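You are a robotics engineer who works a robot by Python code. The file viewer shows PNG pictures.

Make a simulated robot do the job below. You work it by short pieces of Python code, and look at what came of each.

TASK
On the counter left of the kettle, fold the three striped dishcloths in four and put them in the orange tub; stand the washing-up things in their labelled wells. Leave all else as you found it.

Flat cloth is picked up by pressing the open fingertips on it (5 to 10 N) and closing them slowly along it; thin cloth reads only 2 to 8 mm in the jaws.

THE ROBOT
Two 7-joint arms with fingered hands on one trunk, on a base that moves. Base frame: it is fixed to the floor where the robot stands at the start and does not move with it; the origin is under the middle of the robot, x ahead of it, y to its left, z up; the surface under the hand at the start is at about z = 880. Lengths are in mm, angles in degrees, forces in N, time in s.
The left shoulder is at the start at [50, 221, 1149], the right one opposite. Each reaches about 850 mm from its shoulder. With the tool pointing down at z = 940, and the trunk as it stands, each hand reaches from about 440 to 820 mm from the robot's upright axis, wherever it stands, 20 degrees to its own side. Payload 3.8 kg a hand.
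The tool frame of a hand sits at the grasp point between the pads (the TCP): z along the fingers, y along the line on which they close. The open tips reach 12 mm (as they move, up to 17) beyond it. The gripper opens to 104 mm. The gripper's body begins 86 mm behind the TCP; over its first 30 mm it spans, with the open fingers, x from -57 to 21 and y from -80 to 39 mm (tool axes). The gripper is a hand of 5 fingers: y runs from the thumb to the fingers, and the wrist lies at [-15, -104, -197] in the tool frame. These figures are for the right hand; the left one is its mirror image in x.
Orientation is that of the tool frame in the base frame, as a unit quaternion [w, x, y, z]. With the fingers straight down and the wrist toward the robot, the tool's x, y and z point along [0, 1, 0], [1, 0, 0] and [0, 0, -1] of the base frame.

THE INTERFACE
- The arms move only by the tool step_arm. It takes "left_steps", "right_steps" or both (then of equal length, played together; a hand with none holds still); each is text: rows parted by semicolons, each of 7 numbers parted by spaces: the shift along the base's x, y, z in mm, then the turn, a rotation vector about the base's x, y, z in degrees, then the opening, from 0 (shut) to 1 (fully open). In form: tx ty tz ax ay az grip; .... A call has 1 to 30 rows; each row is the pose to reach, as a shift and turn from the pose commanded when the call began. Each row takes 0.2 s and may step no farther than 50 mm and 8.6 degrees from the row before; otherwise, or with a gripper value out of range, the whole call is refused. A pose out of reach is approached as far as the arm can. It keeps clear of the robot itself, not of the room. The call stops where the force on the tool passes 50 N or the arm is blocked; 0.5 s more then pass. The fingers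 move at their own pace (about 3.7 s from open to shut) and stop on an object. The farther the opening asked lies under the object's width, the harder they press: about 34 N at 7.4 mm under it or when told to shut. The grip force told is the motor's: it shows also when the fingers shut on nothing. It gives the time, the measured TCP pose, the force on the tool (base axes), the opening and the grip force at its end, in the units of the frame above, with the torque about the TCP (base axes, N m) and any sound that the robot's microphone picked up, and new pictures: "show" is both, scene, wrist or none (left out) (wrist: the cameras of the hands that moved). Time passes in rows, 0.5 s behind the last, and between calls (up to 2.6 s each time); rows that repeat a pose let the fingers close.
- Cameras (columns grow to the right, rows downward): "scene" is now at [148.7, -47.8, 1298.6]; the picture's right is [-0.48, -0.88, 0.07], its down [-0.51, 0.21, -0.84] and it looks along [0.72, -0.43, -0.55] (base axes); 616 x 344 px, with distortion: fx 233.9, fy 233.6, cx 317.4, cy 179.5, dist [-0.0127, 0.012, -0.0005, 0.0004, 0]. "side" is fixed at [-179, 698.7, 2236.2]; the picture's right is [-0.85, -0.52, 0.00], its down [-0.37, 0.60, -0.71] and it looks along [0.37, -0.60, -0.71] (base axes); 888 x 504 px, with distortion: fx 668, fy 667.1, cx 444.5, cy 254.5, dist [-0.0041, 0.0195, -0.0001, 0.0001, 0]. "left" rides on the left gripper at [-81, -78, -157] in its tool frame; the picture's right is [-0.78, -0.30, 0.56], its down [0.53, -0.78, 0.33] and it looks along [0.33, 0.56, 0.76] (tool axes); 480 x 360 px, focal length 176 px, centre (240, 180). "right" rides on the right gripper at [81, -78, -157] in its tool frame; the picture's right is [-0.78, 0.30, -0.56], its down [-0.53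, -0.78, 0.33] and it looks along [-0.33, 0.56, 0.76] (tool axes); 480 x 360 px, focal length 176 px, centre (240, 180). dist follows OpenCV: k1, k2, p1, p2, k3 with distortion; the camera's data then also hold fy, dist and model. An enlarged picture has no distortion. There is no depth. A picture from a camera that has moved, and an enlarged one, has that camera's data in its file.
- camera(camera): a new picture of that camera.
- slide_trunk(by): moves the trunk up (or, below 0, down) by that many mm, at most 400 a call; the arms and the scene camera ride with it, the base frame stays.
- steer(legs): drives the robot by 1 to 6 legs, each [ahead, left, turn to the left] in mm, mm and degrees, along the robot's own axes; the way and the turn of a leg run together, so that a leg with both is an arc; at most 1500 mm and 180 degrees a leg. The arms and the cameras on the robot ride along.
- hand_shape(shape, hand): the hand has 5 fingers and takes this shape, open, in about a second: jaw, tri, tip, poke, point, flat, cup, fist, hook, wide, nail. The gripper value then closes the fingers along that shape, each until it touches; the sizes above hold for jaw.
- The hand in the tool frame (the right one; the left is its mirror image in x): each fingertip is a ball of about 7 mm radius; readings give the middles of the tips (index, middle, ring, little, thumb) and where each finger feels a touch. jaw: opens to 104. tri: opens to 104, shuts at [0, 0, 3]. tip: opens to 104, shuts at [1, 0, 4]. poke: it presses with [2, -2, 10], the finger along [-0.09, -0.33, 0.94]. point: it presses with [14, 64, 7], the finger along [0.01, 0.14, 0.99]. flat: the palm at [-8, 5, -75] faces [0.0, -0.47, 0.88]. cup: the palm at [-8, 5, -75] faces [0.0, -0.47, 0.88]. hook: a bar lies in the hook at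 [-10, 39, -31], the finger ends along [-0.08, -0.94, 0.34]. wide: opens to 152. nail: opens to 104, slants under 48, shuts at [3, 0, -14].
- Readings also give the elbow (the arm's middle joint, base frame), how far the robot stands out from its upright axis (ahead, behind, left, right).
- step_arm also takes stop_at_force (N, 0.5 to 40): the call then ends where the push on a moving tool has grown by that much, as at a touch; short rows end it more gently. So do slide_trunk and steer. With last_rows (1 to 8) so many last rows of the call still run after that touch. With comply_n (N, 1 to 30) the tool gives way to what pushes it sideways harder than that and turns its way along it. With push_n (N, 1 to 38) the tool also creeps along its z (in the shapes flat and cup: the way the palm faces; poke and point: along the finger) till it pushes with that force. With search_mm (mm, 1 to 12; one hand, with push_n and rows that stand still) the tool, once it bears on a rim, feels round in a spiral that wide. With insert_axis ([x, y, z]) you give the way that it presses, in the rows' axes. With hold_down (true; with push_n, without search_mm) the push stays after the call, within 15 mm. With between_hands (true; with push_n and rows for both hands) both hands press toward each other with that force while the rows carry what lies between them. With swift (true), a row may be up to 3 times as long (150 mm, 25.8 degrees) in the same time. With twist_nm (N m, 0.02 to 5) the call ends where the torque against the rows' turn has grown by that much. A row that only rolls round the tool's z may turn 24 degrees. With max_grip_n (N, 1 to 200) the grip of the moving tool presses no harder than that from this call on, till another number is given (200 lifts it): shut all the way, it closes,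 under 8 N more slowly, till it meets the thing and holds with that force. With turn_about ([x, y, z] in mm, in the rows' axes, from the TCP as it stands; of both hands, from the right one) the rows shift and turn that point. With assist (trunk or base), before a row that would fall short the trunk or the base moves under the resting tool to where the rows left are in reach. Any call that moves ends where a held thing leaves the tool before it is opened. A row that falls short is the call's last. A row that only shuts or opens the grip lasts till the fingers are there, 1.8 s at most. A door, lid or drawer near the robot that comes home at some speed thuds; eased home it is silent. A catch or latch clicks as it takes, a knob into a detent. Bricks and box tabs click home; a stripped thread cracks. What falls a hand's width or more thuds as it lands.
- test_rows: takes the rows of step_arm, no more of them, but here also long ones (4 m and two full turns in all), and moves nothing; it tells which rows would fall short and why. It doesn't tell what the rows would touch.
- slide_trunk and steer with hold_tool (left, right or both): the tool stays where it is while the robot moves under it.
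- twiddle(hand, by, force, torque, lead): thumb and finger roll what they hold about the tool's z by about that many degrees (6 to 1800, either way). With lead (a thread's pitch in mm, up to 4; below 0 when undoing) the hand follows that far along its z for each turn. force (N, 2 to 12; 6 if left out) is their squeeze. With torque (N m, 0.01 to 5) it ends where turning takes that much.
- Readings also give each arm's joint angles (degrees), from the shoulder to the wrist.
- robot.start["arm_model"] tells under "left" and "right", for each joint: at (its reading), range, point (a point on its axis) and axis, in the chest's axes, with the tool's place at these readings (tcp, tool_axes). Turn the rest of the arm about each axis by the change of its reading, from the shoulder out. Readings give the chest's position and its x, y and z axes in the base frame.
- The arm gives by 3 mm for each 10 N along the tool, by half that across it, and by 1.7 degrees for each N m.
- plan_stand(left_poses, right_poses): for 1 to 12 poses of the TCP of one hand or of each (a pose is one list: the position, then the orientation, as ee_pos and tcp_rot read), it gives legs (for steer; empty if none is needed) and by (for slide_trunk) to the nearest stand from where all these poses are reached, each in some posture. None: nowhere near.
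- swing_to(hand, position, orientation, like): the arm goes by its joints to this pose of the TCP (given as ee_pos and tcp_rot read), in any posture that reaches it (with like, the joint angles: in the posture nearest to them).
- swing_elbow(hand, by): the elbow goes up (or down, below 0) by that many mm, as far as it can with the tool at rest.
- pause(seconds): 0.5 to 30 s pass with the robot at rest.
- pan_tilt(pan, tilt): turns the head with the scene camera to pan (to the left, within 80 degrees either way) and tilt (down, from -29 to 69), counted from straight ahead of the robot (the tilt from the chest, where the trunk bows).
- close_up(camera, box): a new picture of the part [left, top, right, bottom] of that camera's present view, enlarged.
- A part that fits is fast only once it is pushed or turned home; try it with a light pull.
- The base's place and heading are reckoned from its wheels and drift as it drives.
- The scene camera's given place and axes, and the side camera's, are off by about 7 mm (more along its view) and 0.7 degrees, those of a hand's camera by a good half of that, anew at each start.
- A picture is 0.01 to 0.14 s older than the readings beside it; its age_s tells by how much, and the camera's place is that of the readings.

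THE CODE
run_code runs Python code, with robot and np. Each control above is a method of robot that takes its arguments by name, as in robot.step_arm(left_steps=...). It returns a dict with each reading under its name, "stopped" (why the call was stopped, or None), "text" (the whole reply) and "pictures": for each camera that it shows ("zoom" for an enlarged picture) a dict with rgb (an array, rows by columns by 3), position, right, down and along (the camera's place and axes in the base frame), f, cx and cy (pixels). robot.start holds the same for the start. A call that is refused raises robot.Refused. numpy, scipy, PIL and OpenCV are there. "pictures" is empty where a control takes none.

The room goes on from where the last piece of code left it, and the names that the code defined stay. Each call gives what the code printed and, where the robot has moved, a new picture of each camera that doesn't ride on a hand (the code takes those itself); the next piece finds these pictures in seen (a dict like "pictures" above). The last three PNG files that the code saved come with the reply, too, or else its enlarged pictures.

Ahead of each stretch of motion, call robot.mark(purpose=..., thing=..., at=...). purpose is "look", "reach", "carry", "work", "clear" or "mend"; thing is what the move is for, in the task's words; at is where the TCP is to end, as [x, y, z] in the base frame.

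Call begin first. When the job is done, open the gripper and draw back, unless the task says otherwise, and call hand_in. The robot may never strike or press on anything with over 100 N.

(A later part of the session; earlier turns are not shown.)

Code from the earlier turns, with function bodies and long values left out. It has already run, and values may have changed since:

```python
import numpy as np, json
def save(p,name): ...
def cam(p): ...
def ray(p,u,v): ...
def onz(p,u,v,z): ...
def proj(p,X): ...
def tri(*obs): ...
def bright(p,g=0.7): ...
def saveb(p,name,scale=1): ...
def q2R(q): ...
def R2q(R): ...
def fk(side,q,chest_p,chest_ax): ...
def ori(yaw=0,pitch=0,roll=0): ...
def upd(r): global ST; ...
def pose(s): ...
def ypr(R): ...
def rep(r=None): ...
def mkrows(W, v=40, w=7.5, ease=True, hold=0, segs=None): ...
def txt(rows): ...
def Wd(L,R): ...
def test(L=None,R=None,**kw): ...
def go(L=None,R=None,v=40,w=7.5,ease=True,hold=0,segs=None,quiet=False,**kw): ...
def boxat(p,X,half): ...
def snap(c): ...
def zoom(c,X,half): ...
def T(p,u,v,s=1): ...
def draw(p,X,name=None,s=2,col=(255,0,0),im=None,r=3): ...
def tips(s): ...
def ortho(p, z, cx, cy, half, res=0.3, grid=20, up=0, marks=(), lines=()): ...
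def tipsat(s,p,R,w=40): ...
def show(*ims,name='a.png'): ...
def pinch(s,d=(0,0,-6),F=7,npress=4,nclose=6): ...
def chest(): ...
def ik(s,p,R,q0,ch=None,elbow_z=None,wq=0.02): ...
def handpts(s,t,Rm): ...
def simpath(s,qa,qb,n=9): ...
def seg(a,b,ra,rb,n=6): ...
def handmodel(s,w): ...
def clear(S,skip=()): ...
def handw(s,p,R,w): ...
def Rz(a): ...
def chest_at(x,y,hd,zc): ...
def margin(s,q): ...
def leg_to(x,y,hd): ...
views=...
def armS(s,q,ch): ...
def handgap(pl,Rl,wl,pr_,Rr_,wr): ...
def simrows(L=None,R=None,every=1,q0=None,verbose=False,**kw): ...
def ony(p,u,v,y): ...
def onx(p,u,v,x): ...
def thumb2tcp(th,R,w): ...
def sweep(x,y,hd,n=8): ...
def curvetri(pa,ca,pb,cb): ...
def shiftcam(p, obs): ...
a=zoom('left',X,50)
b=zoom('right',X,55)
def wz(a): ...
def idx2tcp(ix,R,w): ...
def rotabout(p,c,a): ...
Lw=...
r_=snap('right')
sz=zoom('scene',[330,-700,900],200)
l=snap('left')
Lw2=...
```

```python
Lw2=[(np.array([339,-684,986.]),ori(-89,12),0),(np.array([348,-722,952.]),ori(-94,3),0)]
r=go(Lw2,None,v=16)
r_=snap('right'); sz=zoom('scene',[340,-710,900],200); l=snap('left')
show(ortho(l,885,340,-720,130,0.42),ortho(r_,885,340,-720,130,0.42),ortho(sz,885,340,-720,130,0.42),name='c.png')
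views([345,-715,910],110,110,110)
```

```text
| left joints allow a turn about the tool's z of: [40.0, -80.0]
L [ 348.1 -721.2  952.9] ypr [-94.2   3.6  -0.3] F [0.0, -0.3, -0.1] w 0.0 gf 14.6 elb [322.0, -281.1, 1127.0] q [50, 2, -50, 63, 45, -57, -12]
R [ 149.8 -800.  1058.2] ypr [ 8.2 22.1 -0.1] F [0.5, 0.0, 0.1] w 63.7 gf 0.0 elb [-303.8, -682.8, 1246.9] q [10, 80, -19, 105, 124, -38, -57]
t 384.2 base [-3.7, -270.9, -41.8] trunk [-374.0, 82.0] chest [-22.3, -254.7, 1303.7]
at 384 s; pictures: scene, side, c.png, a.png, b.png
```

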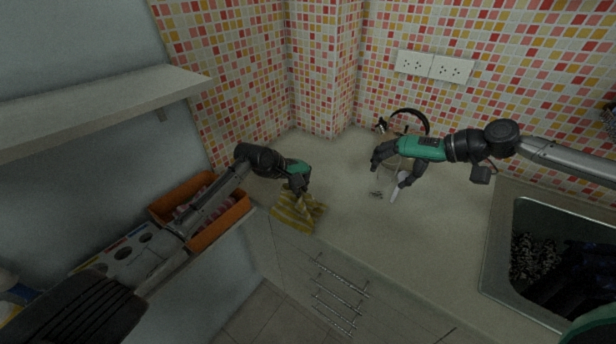

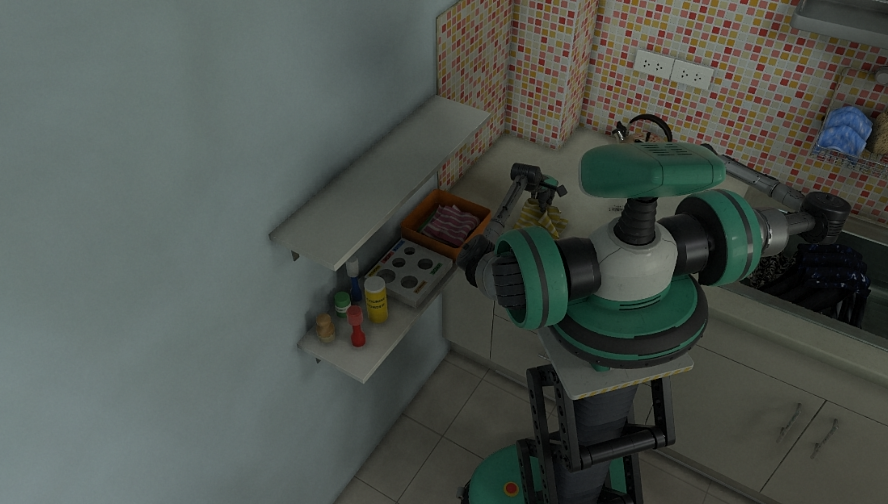

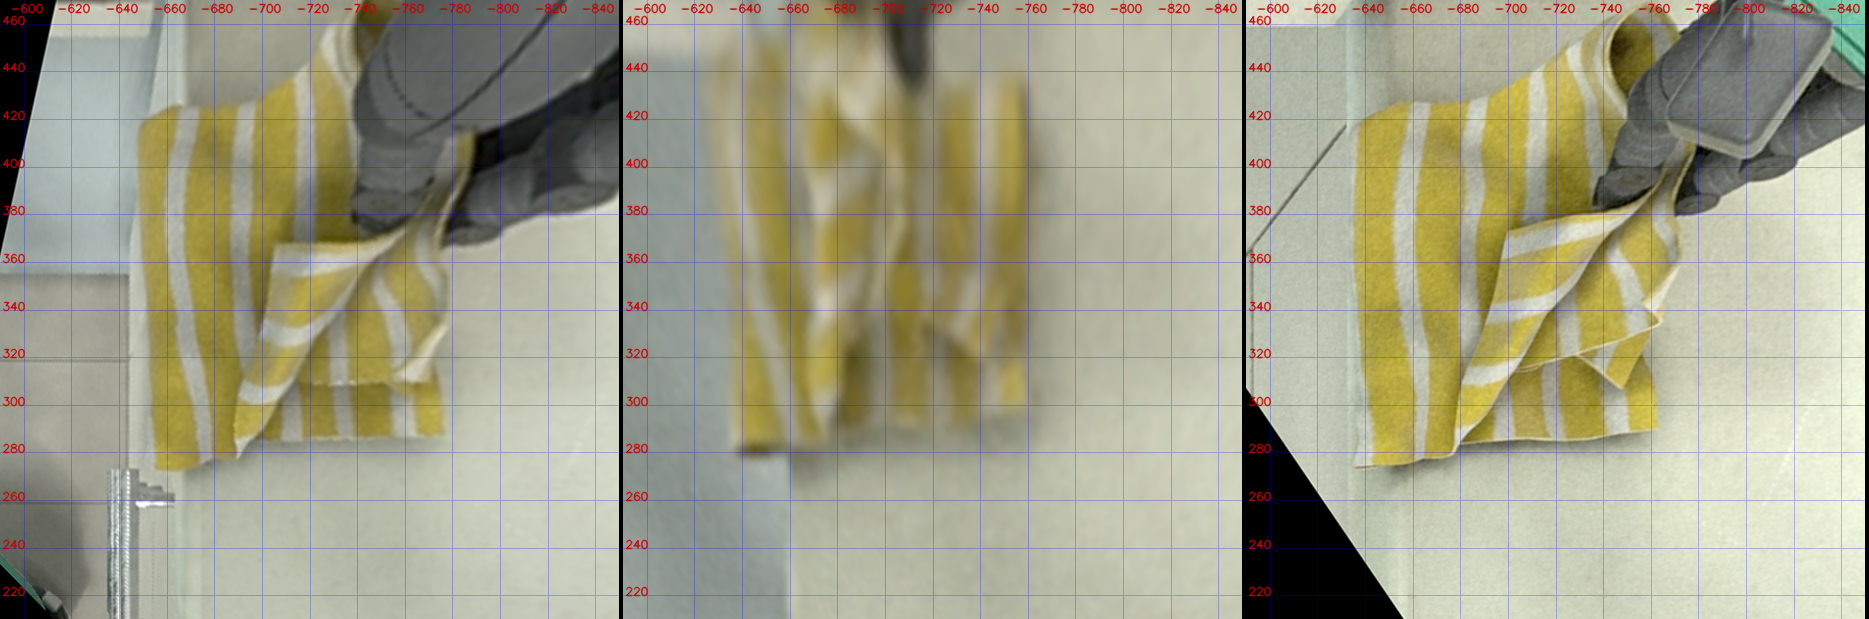

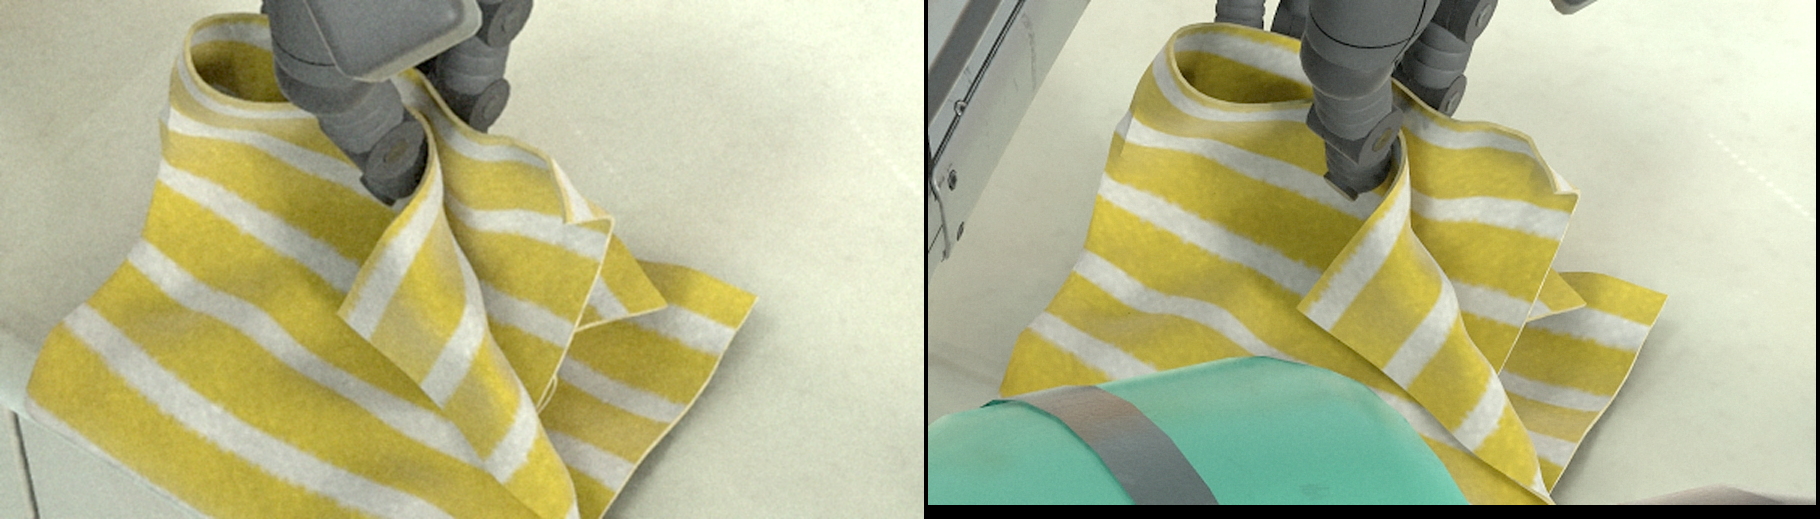

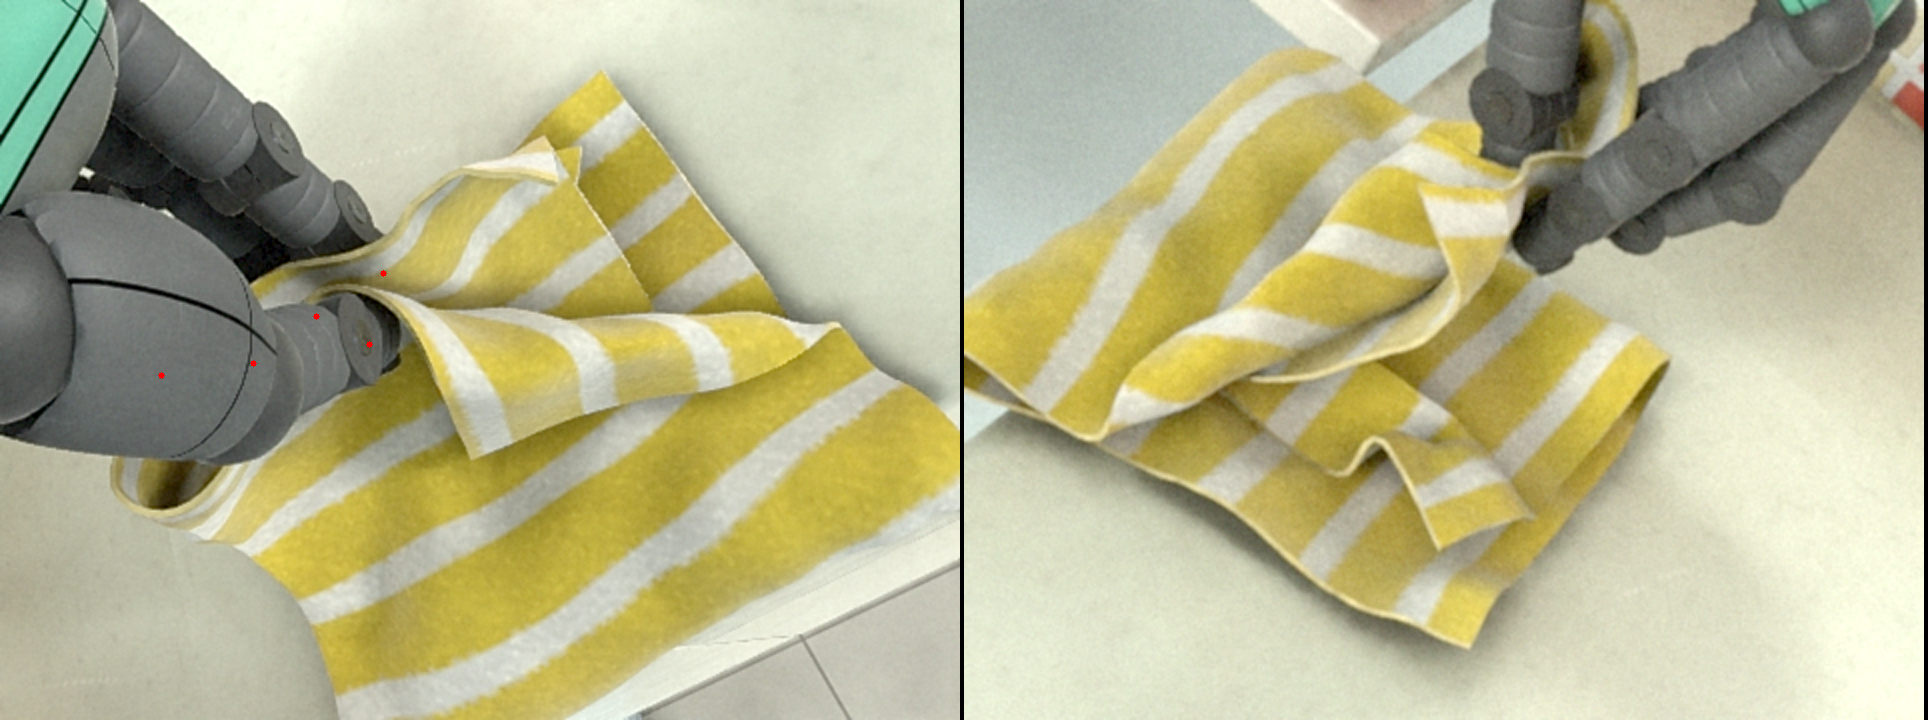

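```python
Lw2=[(np.array([351,-734,934.]),ori(-95,1),0),(np.array([353,-742,914.]),ori(-95,0),0)]
test(Lw2,None,v=14)
r=go(Lw2,None,v=14)
r_=snap('right'); sz=zoom('scene',[340,-710,900],200); l=snap('left')
show(ortho(l,890,340,-720,130,0.42),ortho(r_,890,340,-720,130,0.42),ortho(sz,890,340,-720,130,0.42),name='c.png')
views([345,-725,900],100,100,100)
```

```text
5 rows: every row is in reach
  | left joints allow a turn about the tool's z of: [10.0, -70.0]
L [ 352.5 -742.4  913.2] ypr [-94.9  -0.1   0.1] F [-0.1, -0.2, -0.4] w 0.0 gf 13.9 elb [305.9, -321.0, 1156.9] q [57, -5, -57, 43, 53, -50, -18]
R [ 149.8 -800.1 1057.9] ypr [ 8.2 22.1 -0.1] F [0.4, 0.0, 0.0] w 63.7 gf 0.0 elb [-303.8, -682.8, 1246.9] q [10, 80, -19, 105, 124, -38, -57]
t 385.6 base [-3.7, -270.9, -41.8] trunk [-374.0, 82.0] chest [-22.4, -254.9, 1303.8]
at 386 s; pictures: scene, side, c.png, a.png, b.png
```

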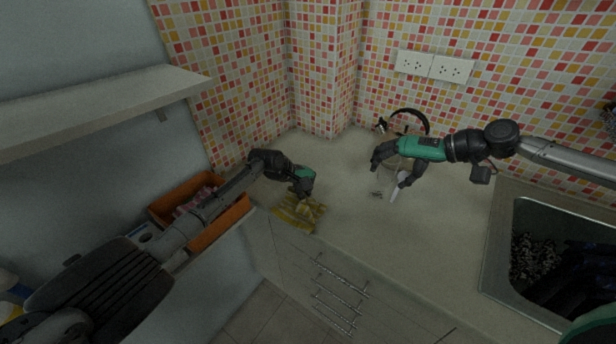

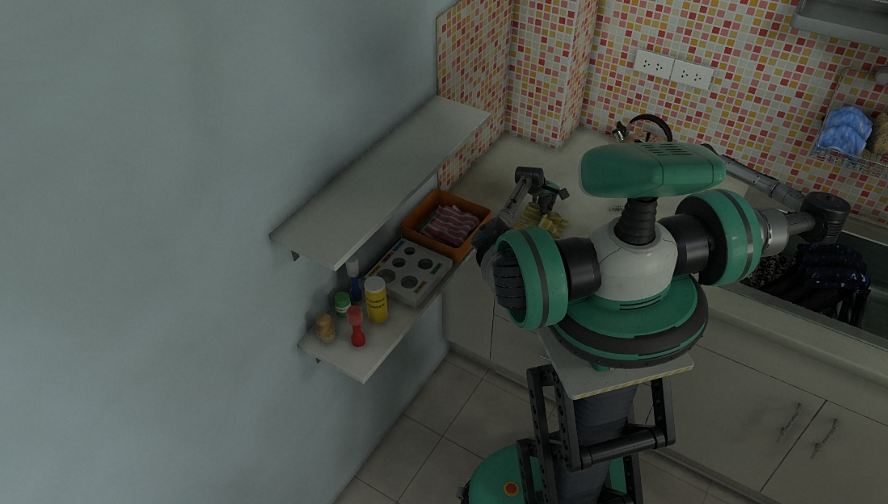

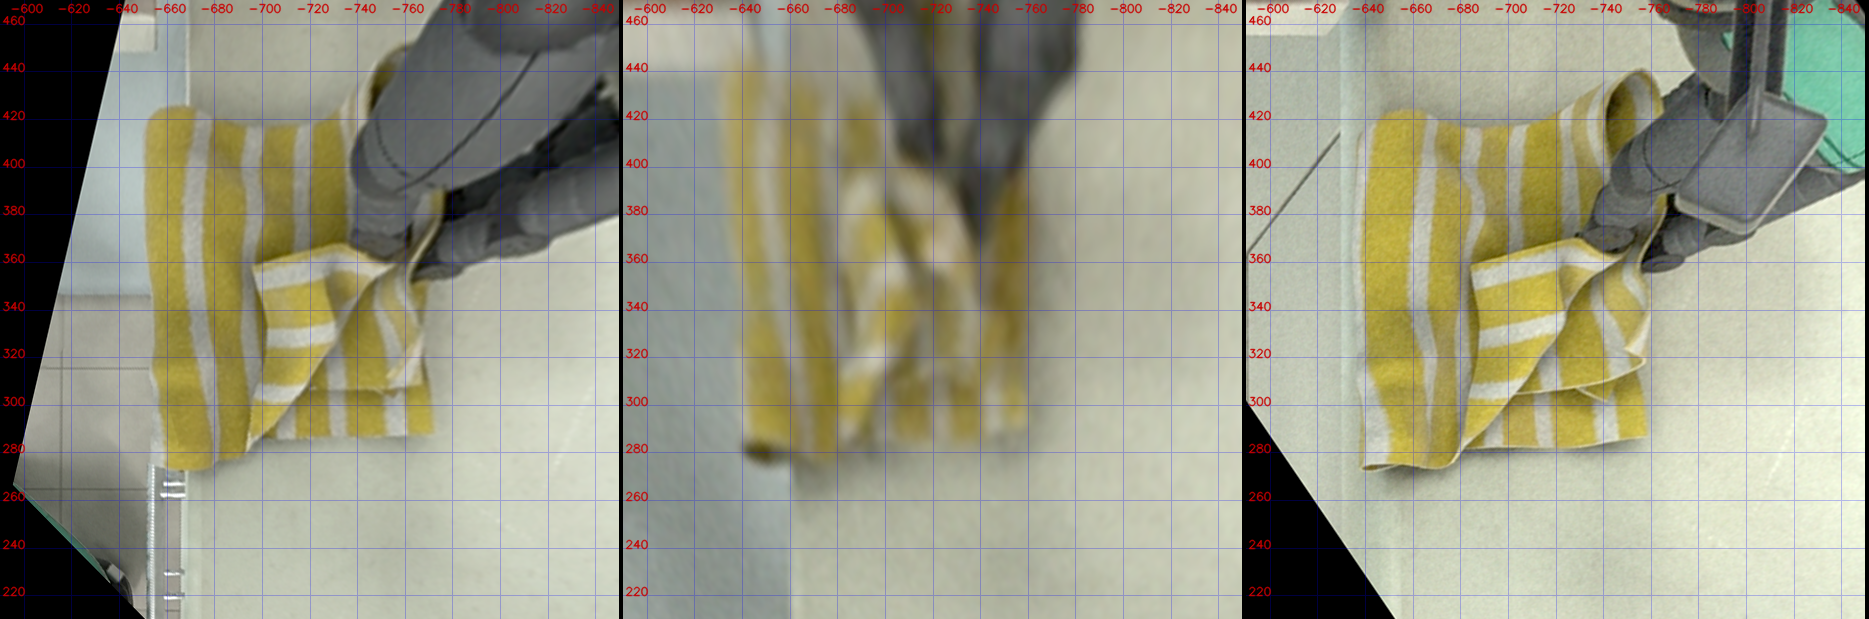

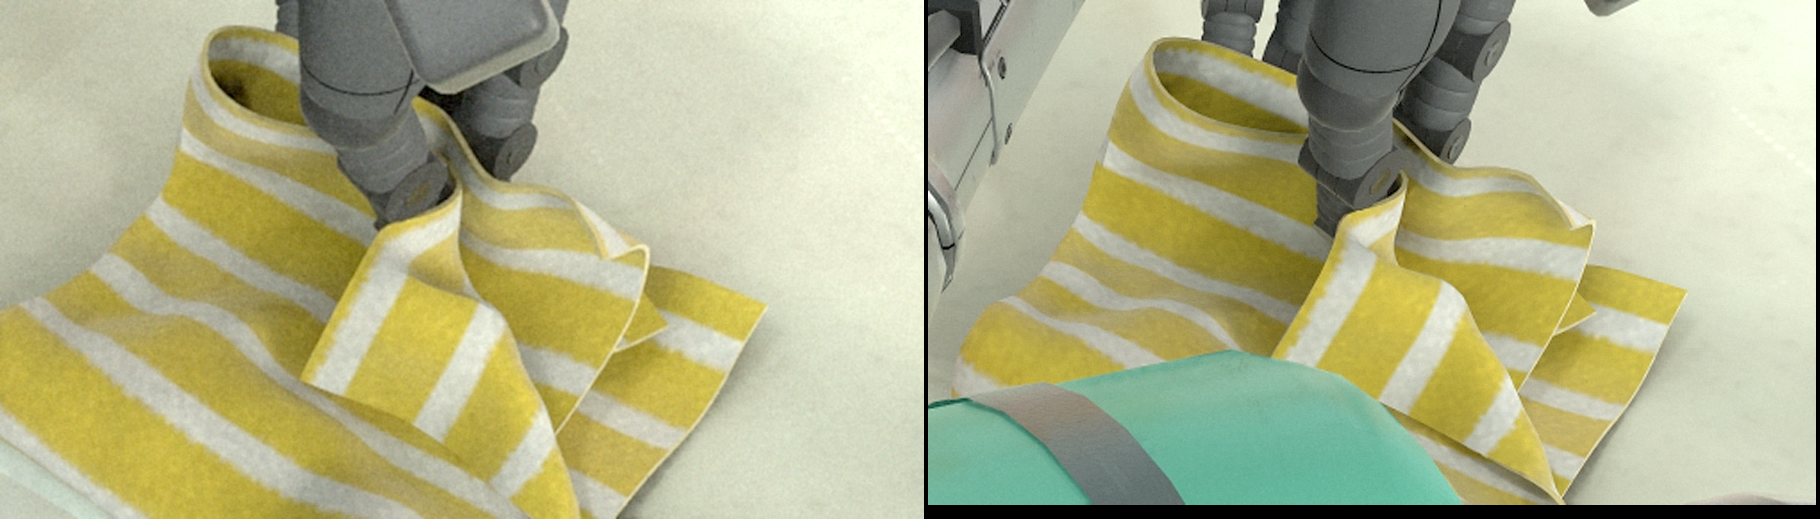

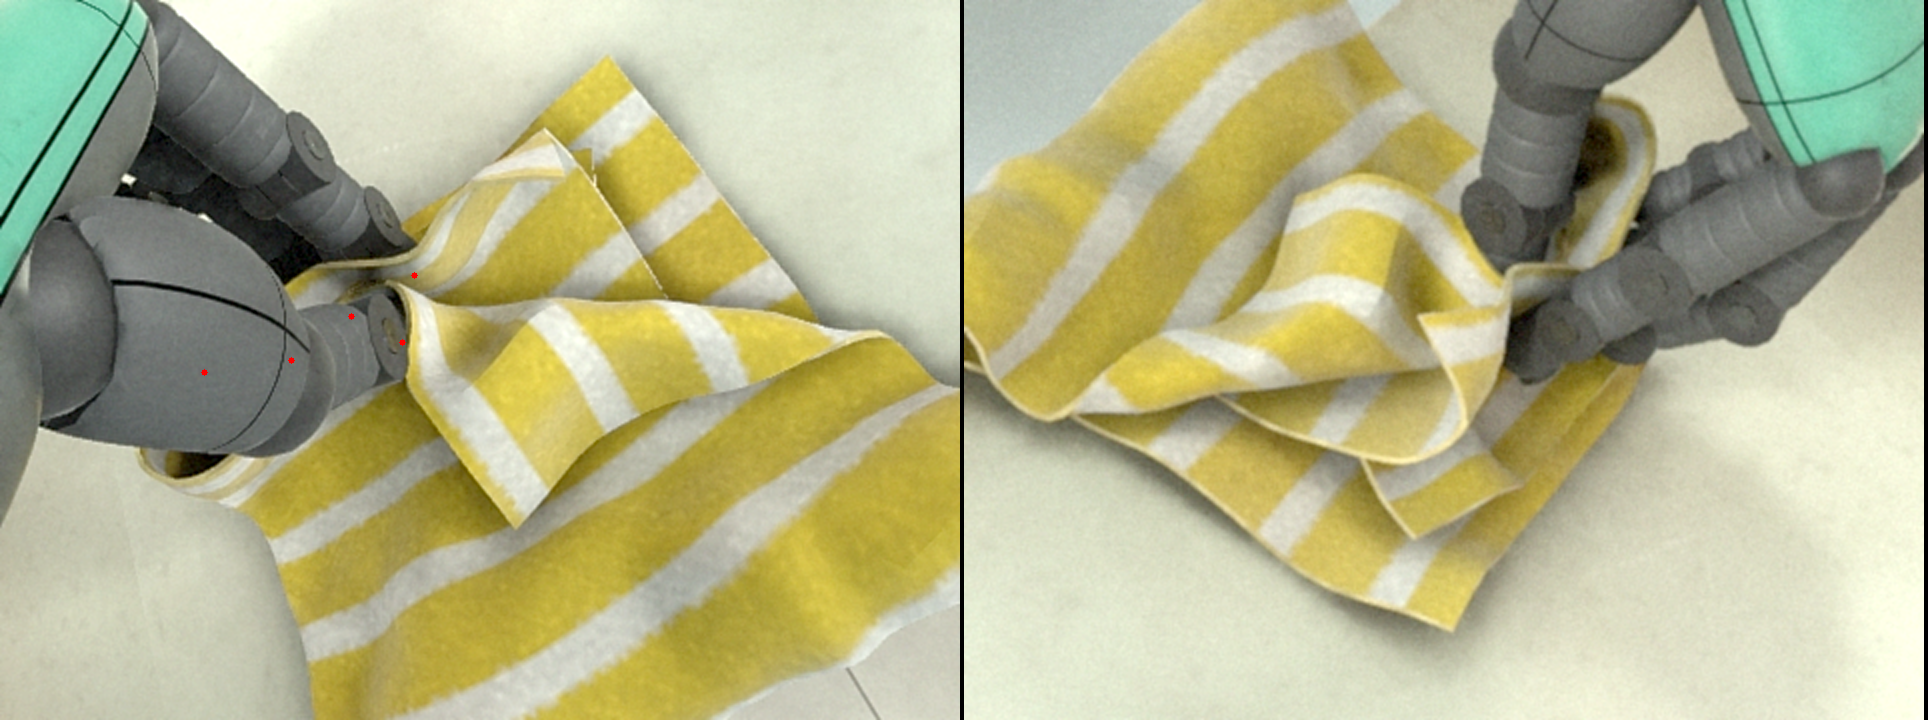

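```python
th0=tips('left')[4]; print(th0)
Lw=[(thumb2tcp(th0,ori(-96,5),20),ori(-96,5),20/104),(thumb2tcp(th0+[0,0,-2],ori(-100,16),44),ori(-100,16),44/104)]
test(Lw,None,segs=[4,4]); print(simrows(Lw,None))
r=go(Lw,None,segs=[4,4],ease=False)
r_=snap('right'); sz=zoom('scene',[340,-710,900],200); l=snap('left')
show(ortho(l,895,340,-720,130,0.42),ortho(r_,895,340,-720,130,0.42),ortho(sz,895,340,-720,130,0.42),name='c.png')
views([340,-725,900],100,100,100); print(np.round(tips('left')))
```

```text
[ 355.1 -733.9  910.4]
9 rows: every row is in reach
left arm [('tubF', (123, 3)), ('tubR', (125, 3))] hand [('counter', (23, 3, 36)), ('tubF', (110, 3, 62)), ('tubR', (110, 3, 62))] mrg 18 elb [ 309. -296. 1129.]
{'left': (123, 23)}
  | left joints allow a turn about the tool's z of: [20.0, 0.0]
L [ 351.3 -760.5  920.6] ypr [-99.9  15.9  -0.1] F [0.1, -0.2, -0.3] w 41.6 gf 0.1 elb [320.0, -295.1, 1139.0] q [54, 1, -59, 47, 70, -36, -34]
R [ 149.8 -799.8 1058.3] ypr [ 8.2 22.1 -0.1] F [0.1, -0.1, -0.1] w 63.7 gf 0.0 elb [-303.8, -682.8, 1246.9] q [10, 80, -19, 105, 124, -38, -57]
t 387.7 base [-3.6, -270.9, -41.8] trunk [-374.0, 82.0] chest [-22.4, -254.5, 1303.6]
[[ 340. -788.  925.]
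 [ 357. -791.  925.]
 [ 374. -794.  928.]
 [ 389. -793.  940.]
 [ 356. -734.  909.]]
at 388 s; pictures: scene, side, c.png, a.png, b.png
```

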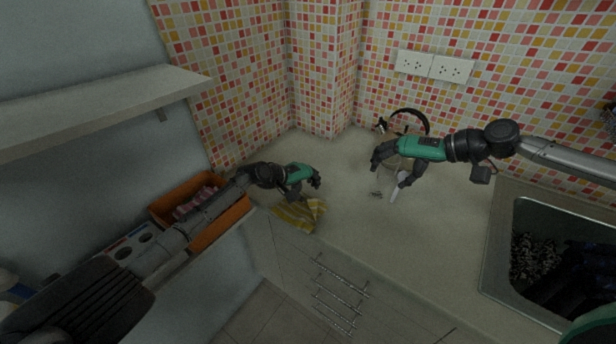

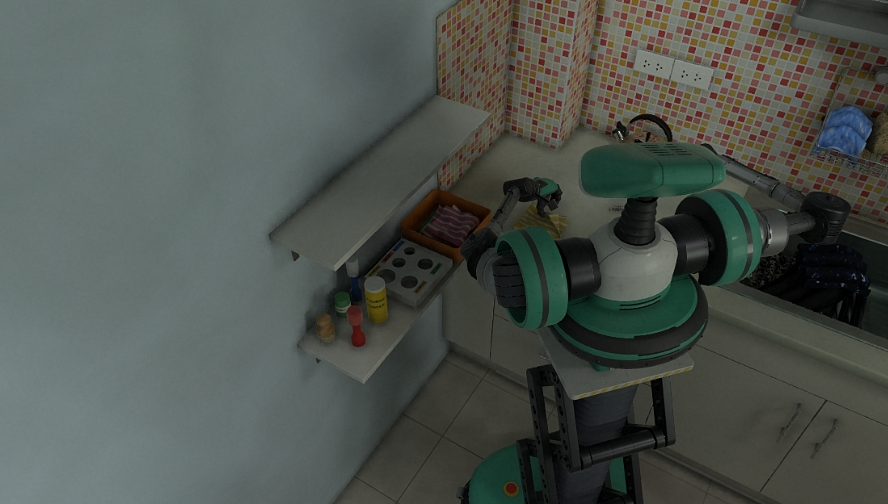

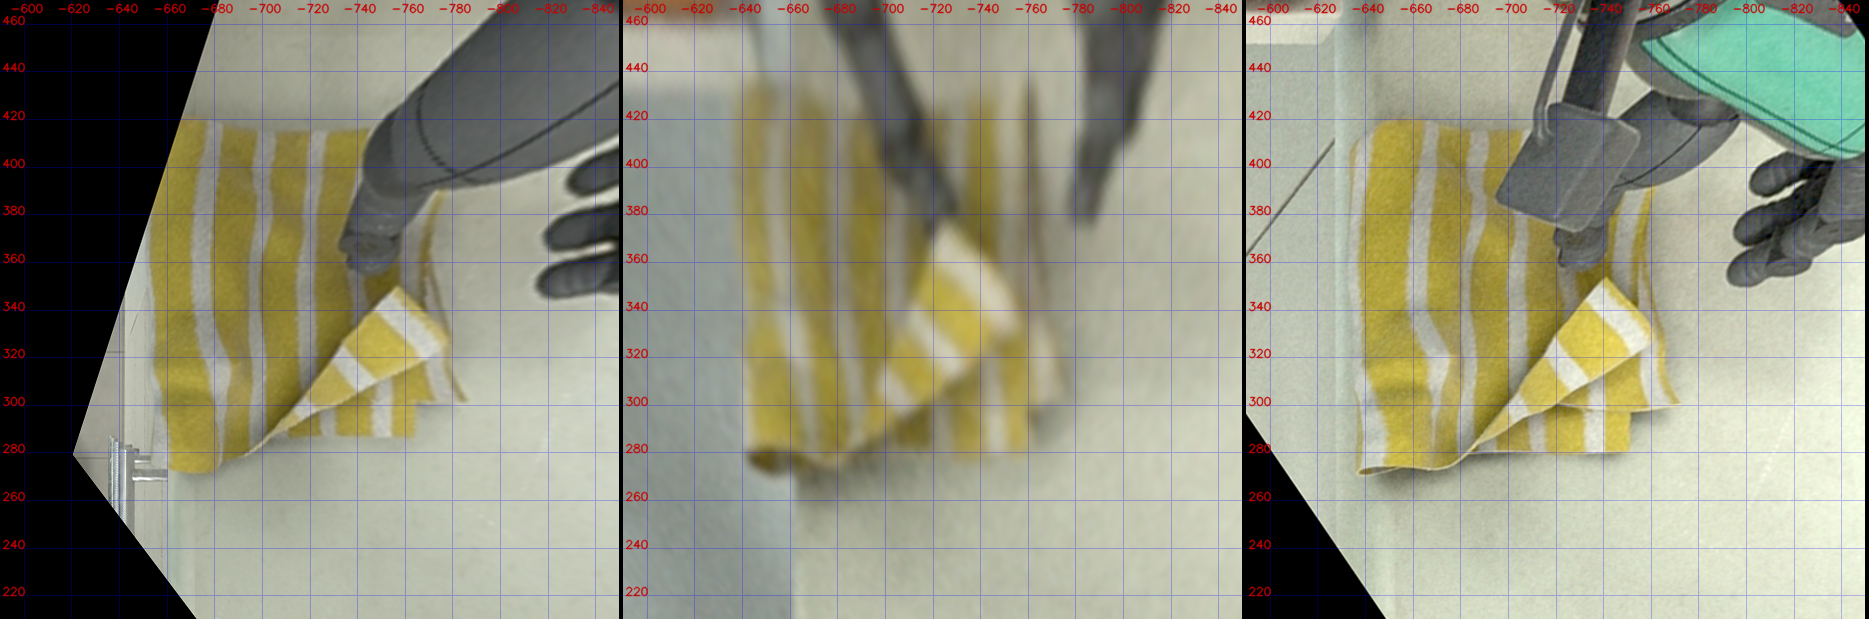

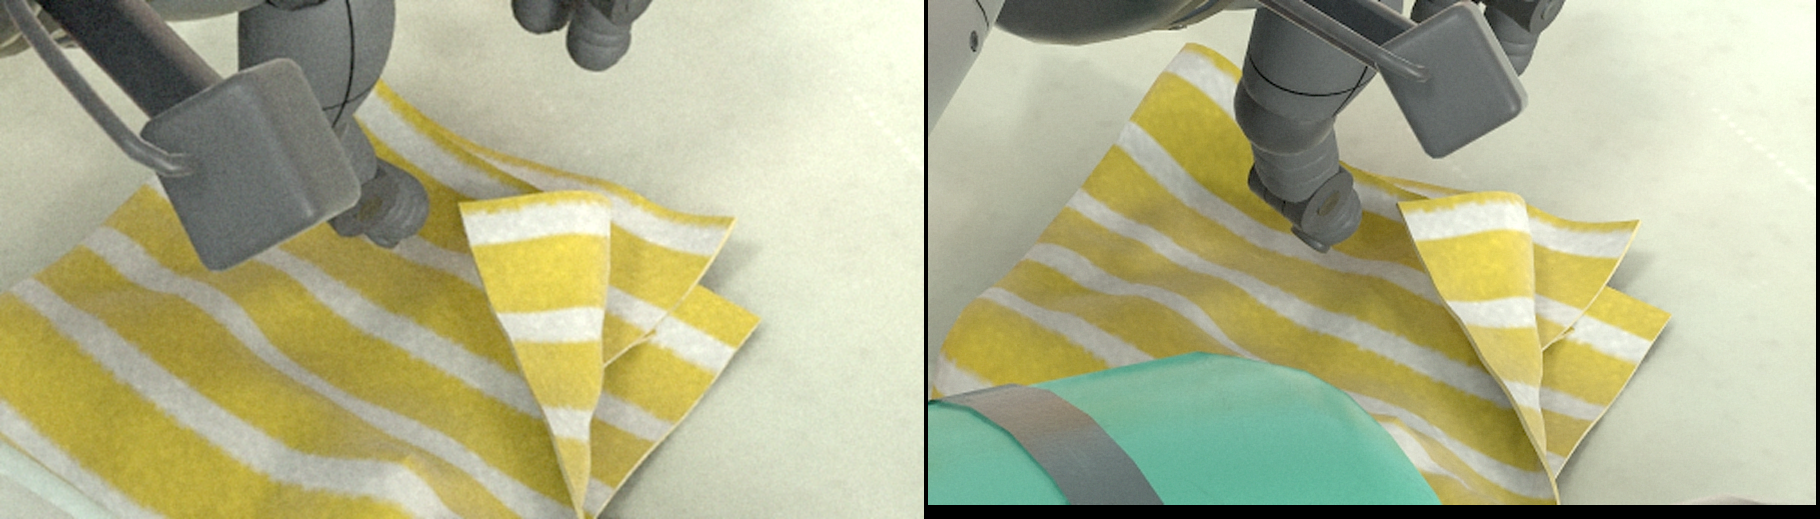

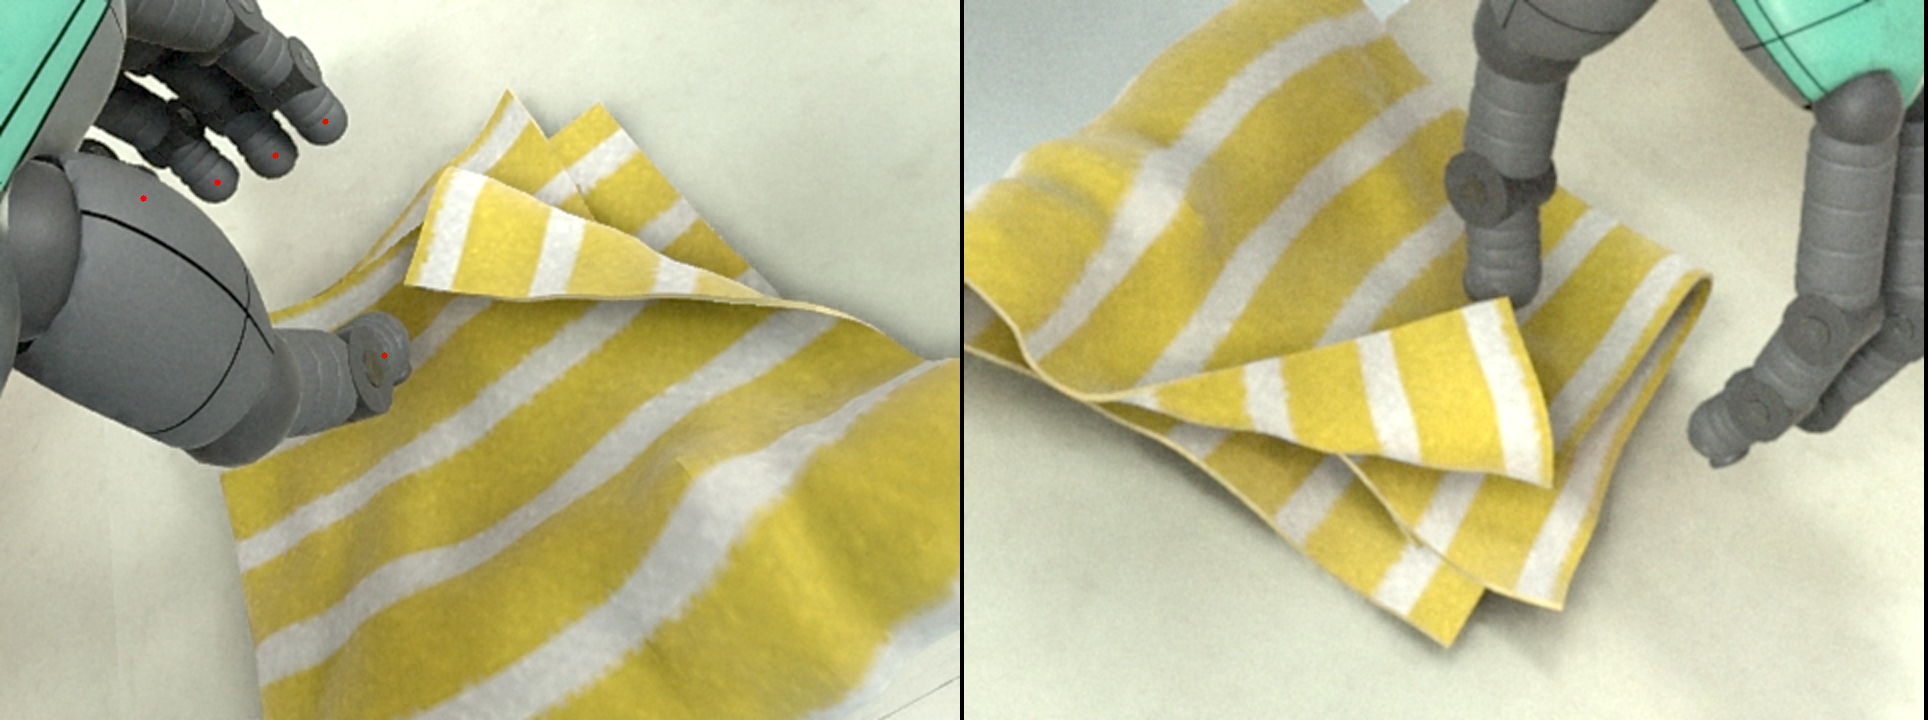

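```python
tp=tips('left')
b2=shiftcam(b,[(tp[4],((1502-964)/2,268/2)),(tp[0],((1722-964)/2,432/2))])
for k,(u,v),(u2,v2) in [('D',(405,286),(1508,297)),('crease',(450,168),(1550,487)),('s3',(675,295),(1262,363)),('A',(510,90),(1562,610)),('C',(599,102),(1449,647))]:
    print(k,tri(T(a,u,v,2),T(b2,u2-964,v2,2)))
```

```text
shift [  1.6 -10.9  -6.8]
D (array([ 341.8, -738.4,  916.7]), [0.4, 0.4])
crease (array([ 322.9, -769.7,  900.7]), [2.0, 2.0])
s3 (array([ 299.9, -711.7,  900.8]), [0.2, 0.2])
A (array([ 300.7, -785.1,  894.7]), [0.6, 0.6])
C (array([ 285.6, -772.2,  884.3]), [0.9, 0.9])
at 388 s; pictures: none, as the robot has not moved
```

```python
Rt=ori(-102,16); w=44
th=[(350,-733,910),(339,-738,920),(322,-747,924),(305,-756,923),(293,-763,913),(292,-763,902)]
Lw=[(thumb2tcp(np.array(t,float),Rt,w),Rt,w/104) for t in th]
test(Lw,None,segs=[1,2,2,2,2,1]); print(simrows(Lw,None))
robot.mark(purpose='work',thing='yellow striped dishcloth (smooth the corner)',at=[float(x) for x in Lw[-1][0]])
r=go(Lw,None,segs=[1,2,2,2,2,1],ease=False)
r_=snap('right'); sz=zoom('scene',[340,-710,900],200); l=snap('left')
show(ortho(l,895,340,-720,130,0.42),ortho(r_,895,340,-720,130,0.42),ortho(sz,895,340,-720,130,0.42),name='c.png')
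views([330,-735,900],100,100,100); print(np.round(tips('left')))
```

```text
11 rows: every row is in reach
left arm [('tubF', (126, 0)), ('tubR', (129, 0))] hand [('counter', (17, 3, 36)), ('tubF', (116, 0, 62)), ('tubR', (116, 0, 62))] mrg 15 elb [ 288. -322. 1142.]
{'left': (126, 17)}
  | left joints allow a turn about the tool's z of: [0.0, 0.0]
L [ 285.6 -789.2  913.4] ypr [-101.9   16.1    0.1] F [0.0, -0.3, 0.1] w 43.2 gf 0.0 elb [300.0, -322.1, 1152.8] q [58, -6, -71, 43, 74, -29, -28]
R [ 149.9 -800.  1058.2] ypr [ 8.2 22.1 -0.1] F [0.4, -0.2, 0.3] w 63.7 gf 0.1 elb [-303.8, -682.8, 1246.9] q [10, 80, -19, 105, 124, -38, -57]
t 390.1 base [-3.6, -270.9, -41.8] trunk [-374.0, 82.0] chest [-22.5, -254.7, 1304.6]
[[ 274. -817.  918.]
 [ 290. -820.  918.]
 [ 307. -823.  921.]
 [ 322. -826.  934.]
 [ 291. -762.  902.]]
at 390 s; pictures: scene, side, c.png, a.png, b.png
```

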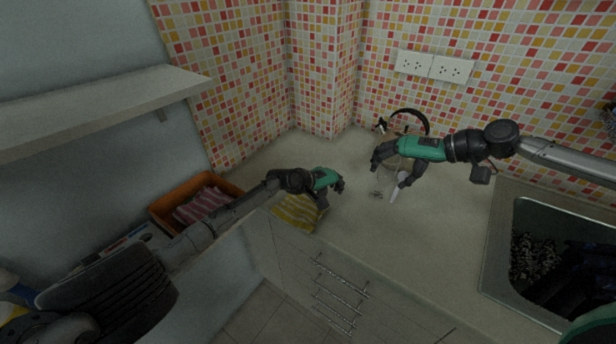

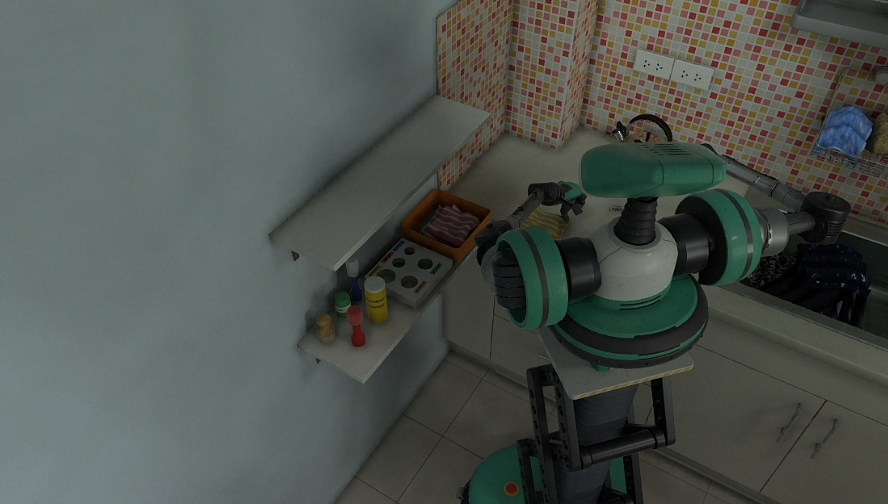

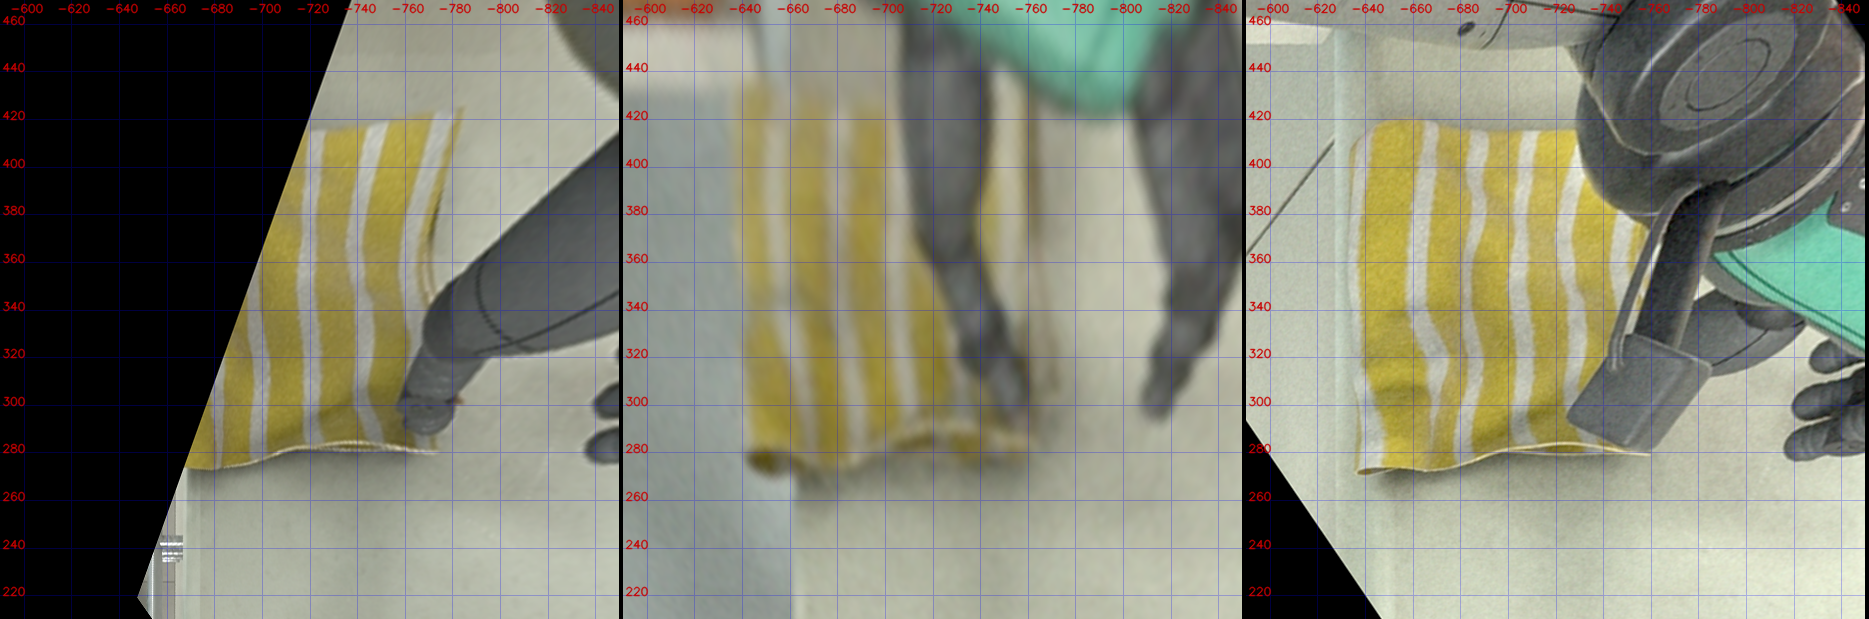

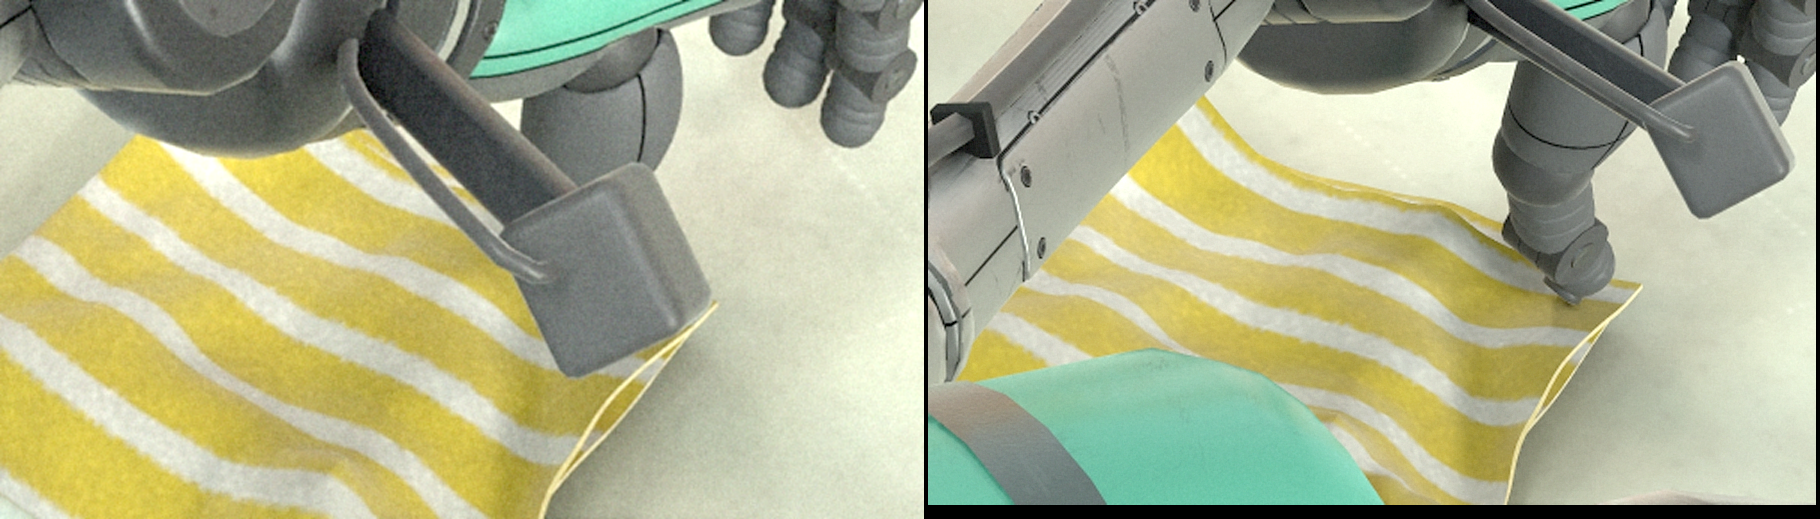

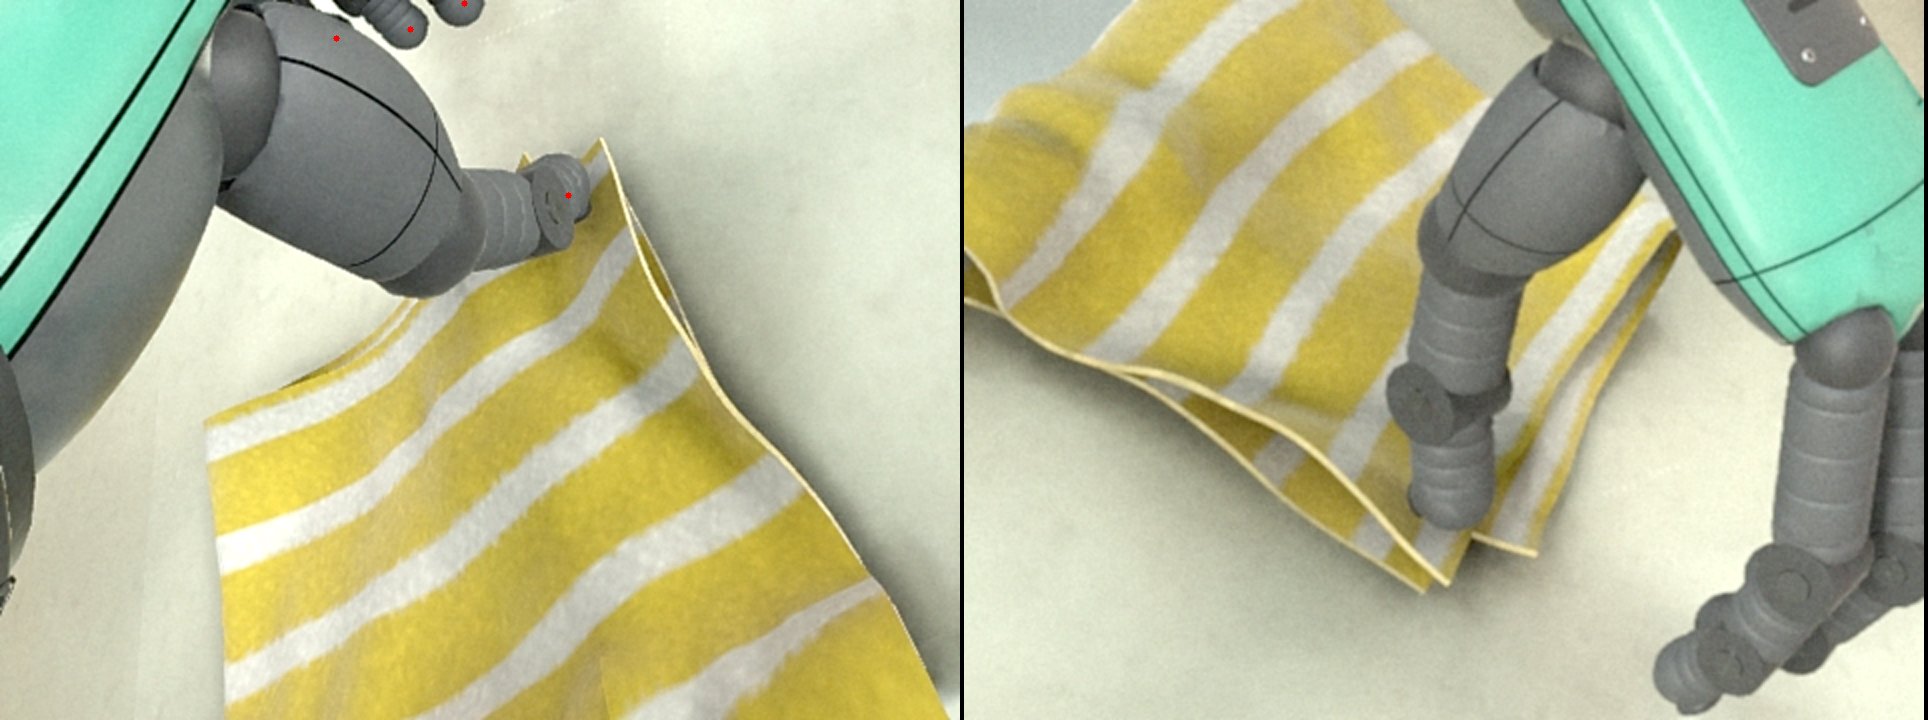

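```python
pl,Rl=pose('left')
r=go([(pl+[0,1,-7],Rl,46.5/104)],None,segs=[2],ease=False)
r=robot.pause(seconds=12); upd(r); rep(r)
```

```text
| left joints allow a turn about the tool's z of: [0.0, 0.0]
L [ 286.4 -788.9  906.8] ypr [-101.9   16.1    0.1] F [0.1, -0.2, -0.1] w 45.4 gf 0.1 elb [301.1, -324.1, 1155.9] q [59, -6, -75, 42, 79, -27, -30]
R [ 149.9 -800.  1058.1] ypr [ 8.2 22.1 -0.1] F [0.2, -0.2, 0.3] w 63.7 gf 0.1 elb [-303.8, -682.8, 1246.9] q [10, 80, -19, 105, 124, -38, -57]
t 390.8 base [-3.7, -270.9, -41.8] trunk [-374.0, 82.0] chest [-22.4, -254.8, 1304.3]
  | left_mean force: [0.12, -0.32, -0.19]
  | right_mean force: [0.28, -0.14, 0.27]
L [ 286.  -788.4  906.9] ypr [-101.9   16.1    0.1] F [0.2, -0.3, -0.2] w 45.4 gf 0.1 elb [302.0, -323.1, 1156.1] q [59, -5, -75, 42, 79, -27, -29]
R [ 149.8 -799.9 1058.2] ypr [ 8.2 22.1 -0.1] F [0.0, -0.1, 0.2] w 63.7 gf 0.1 elb [-303.8, -682.8, 1246.9] q [10, 80, -19, 105, 124, -38, -57]
t 402.8 base [-3.7, -270.9, -41.8] trunk [-374.0, 82.0] chest [-22.5, -254.7, 1304.4]
at 403 s; pictures: scene, side
```

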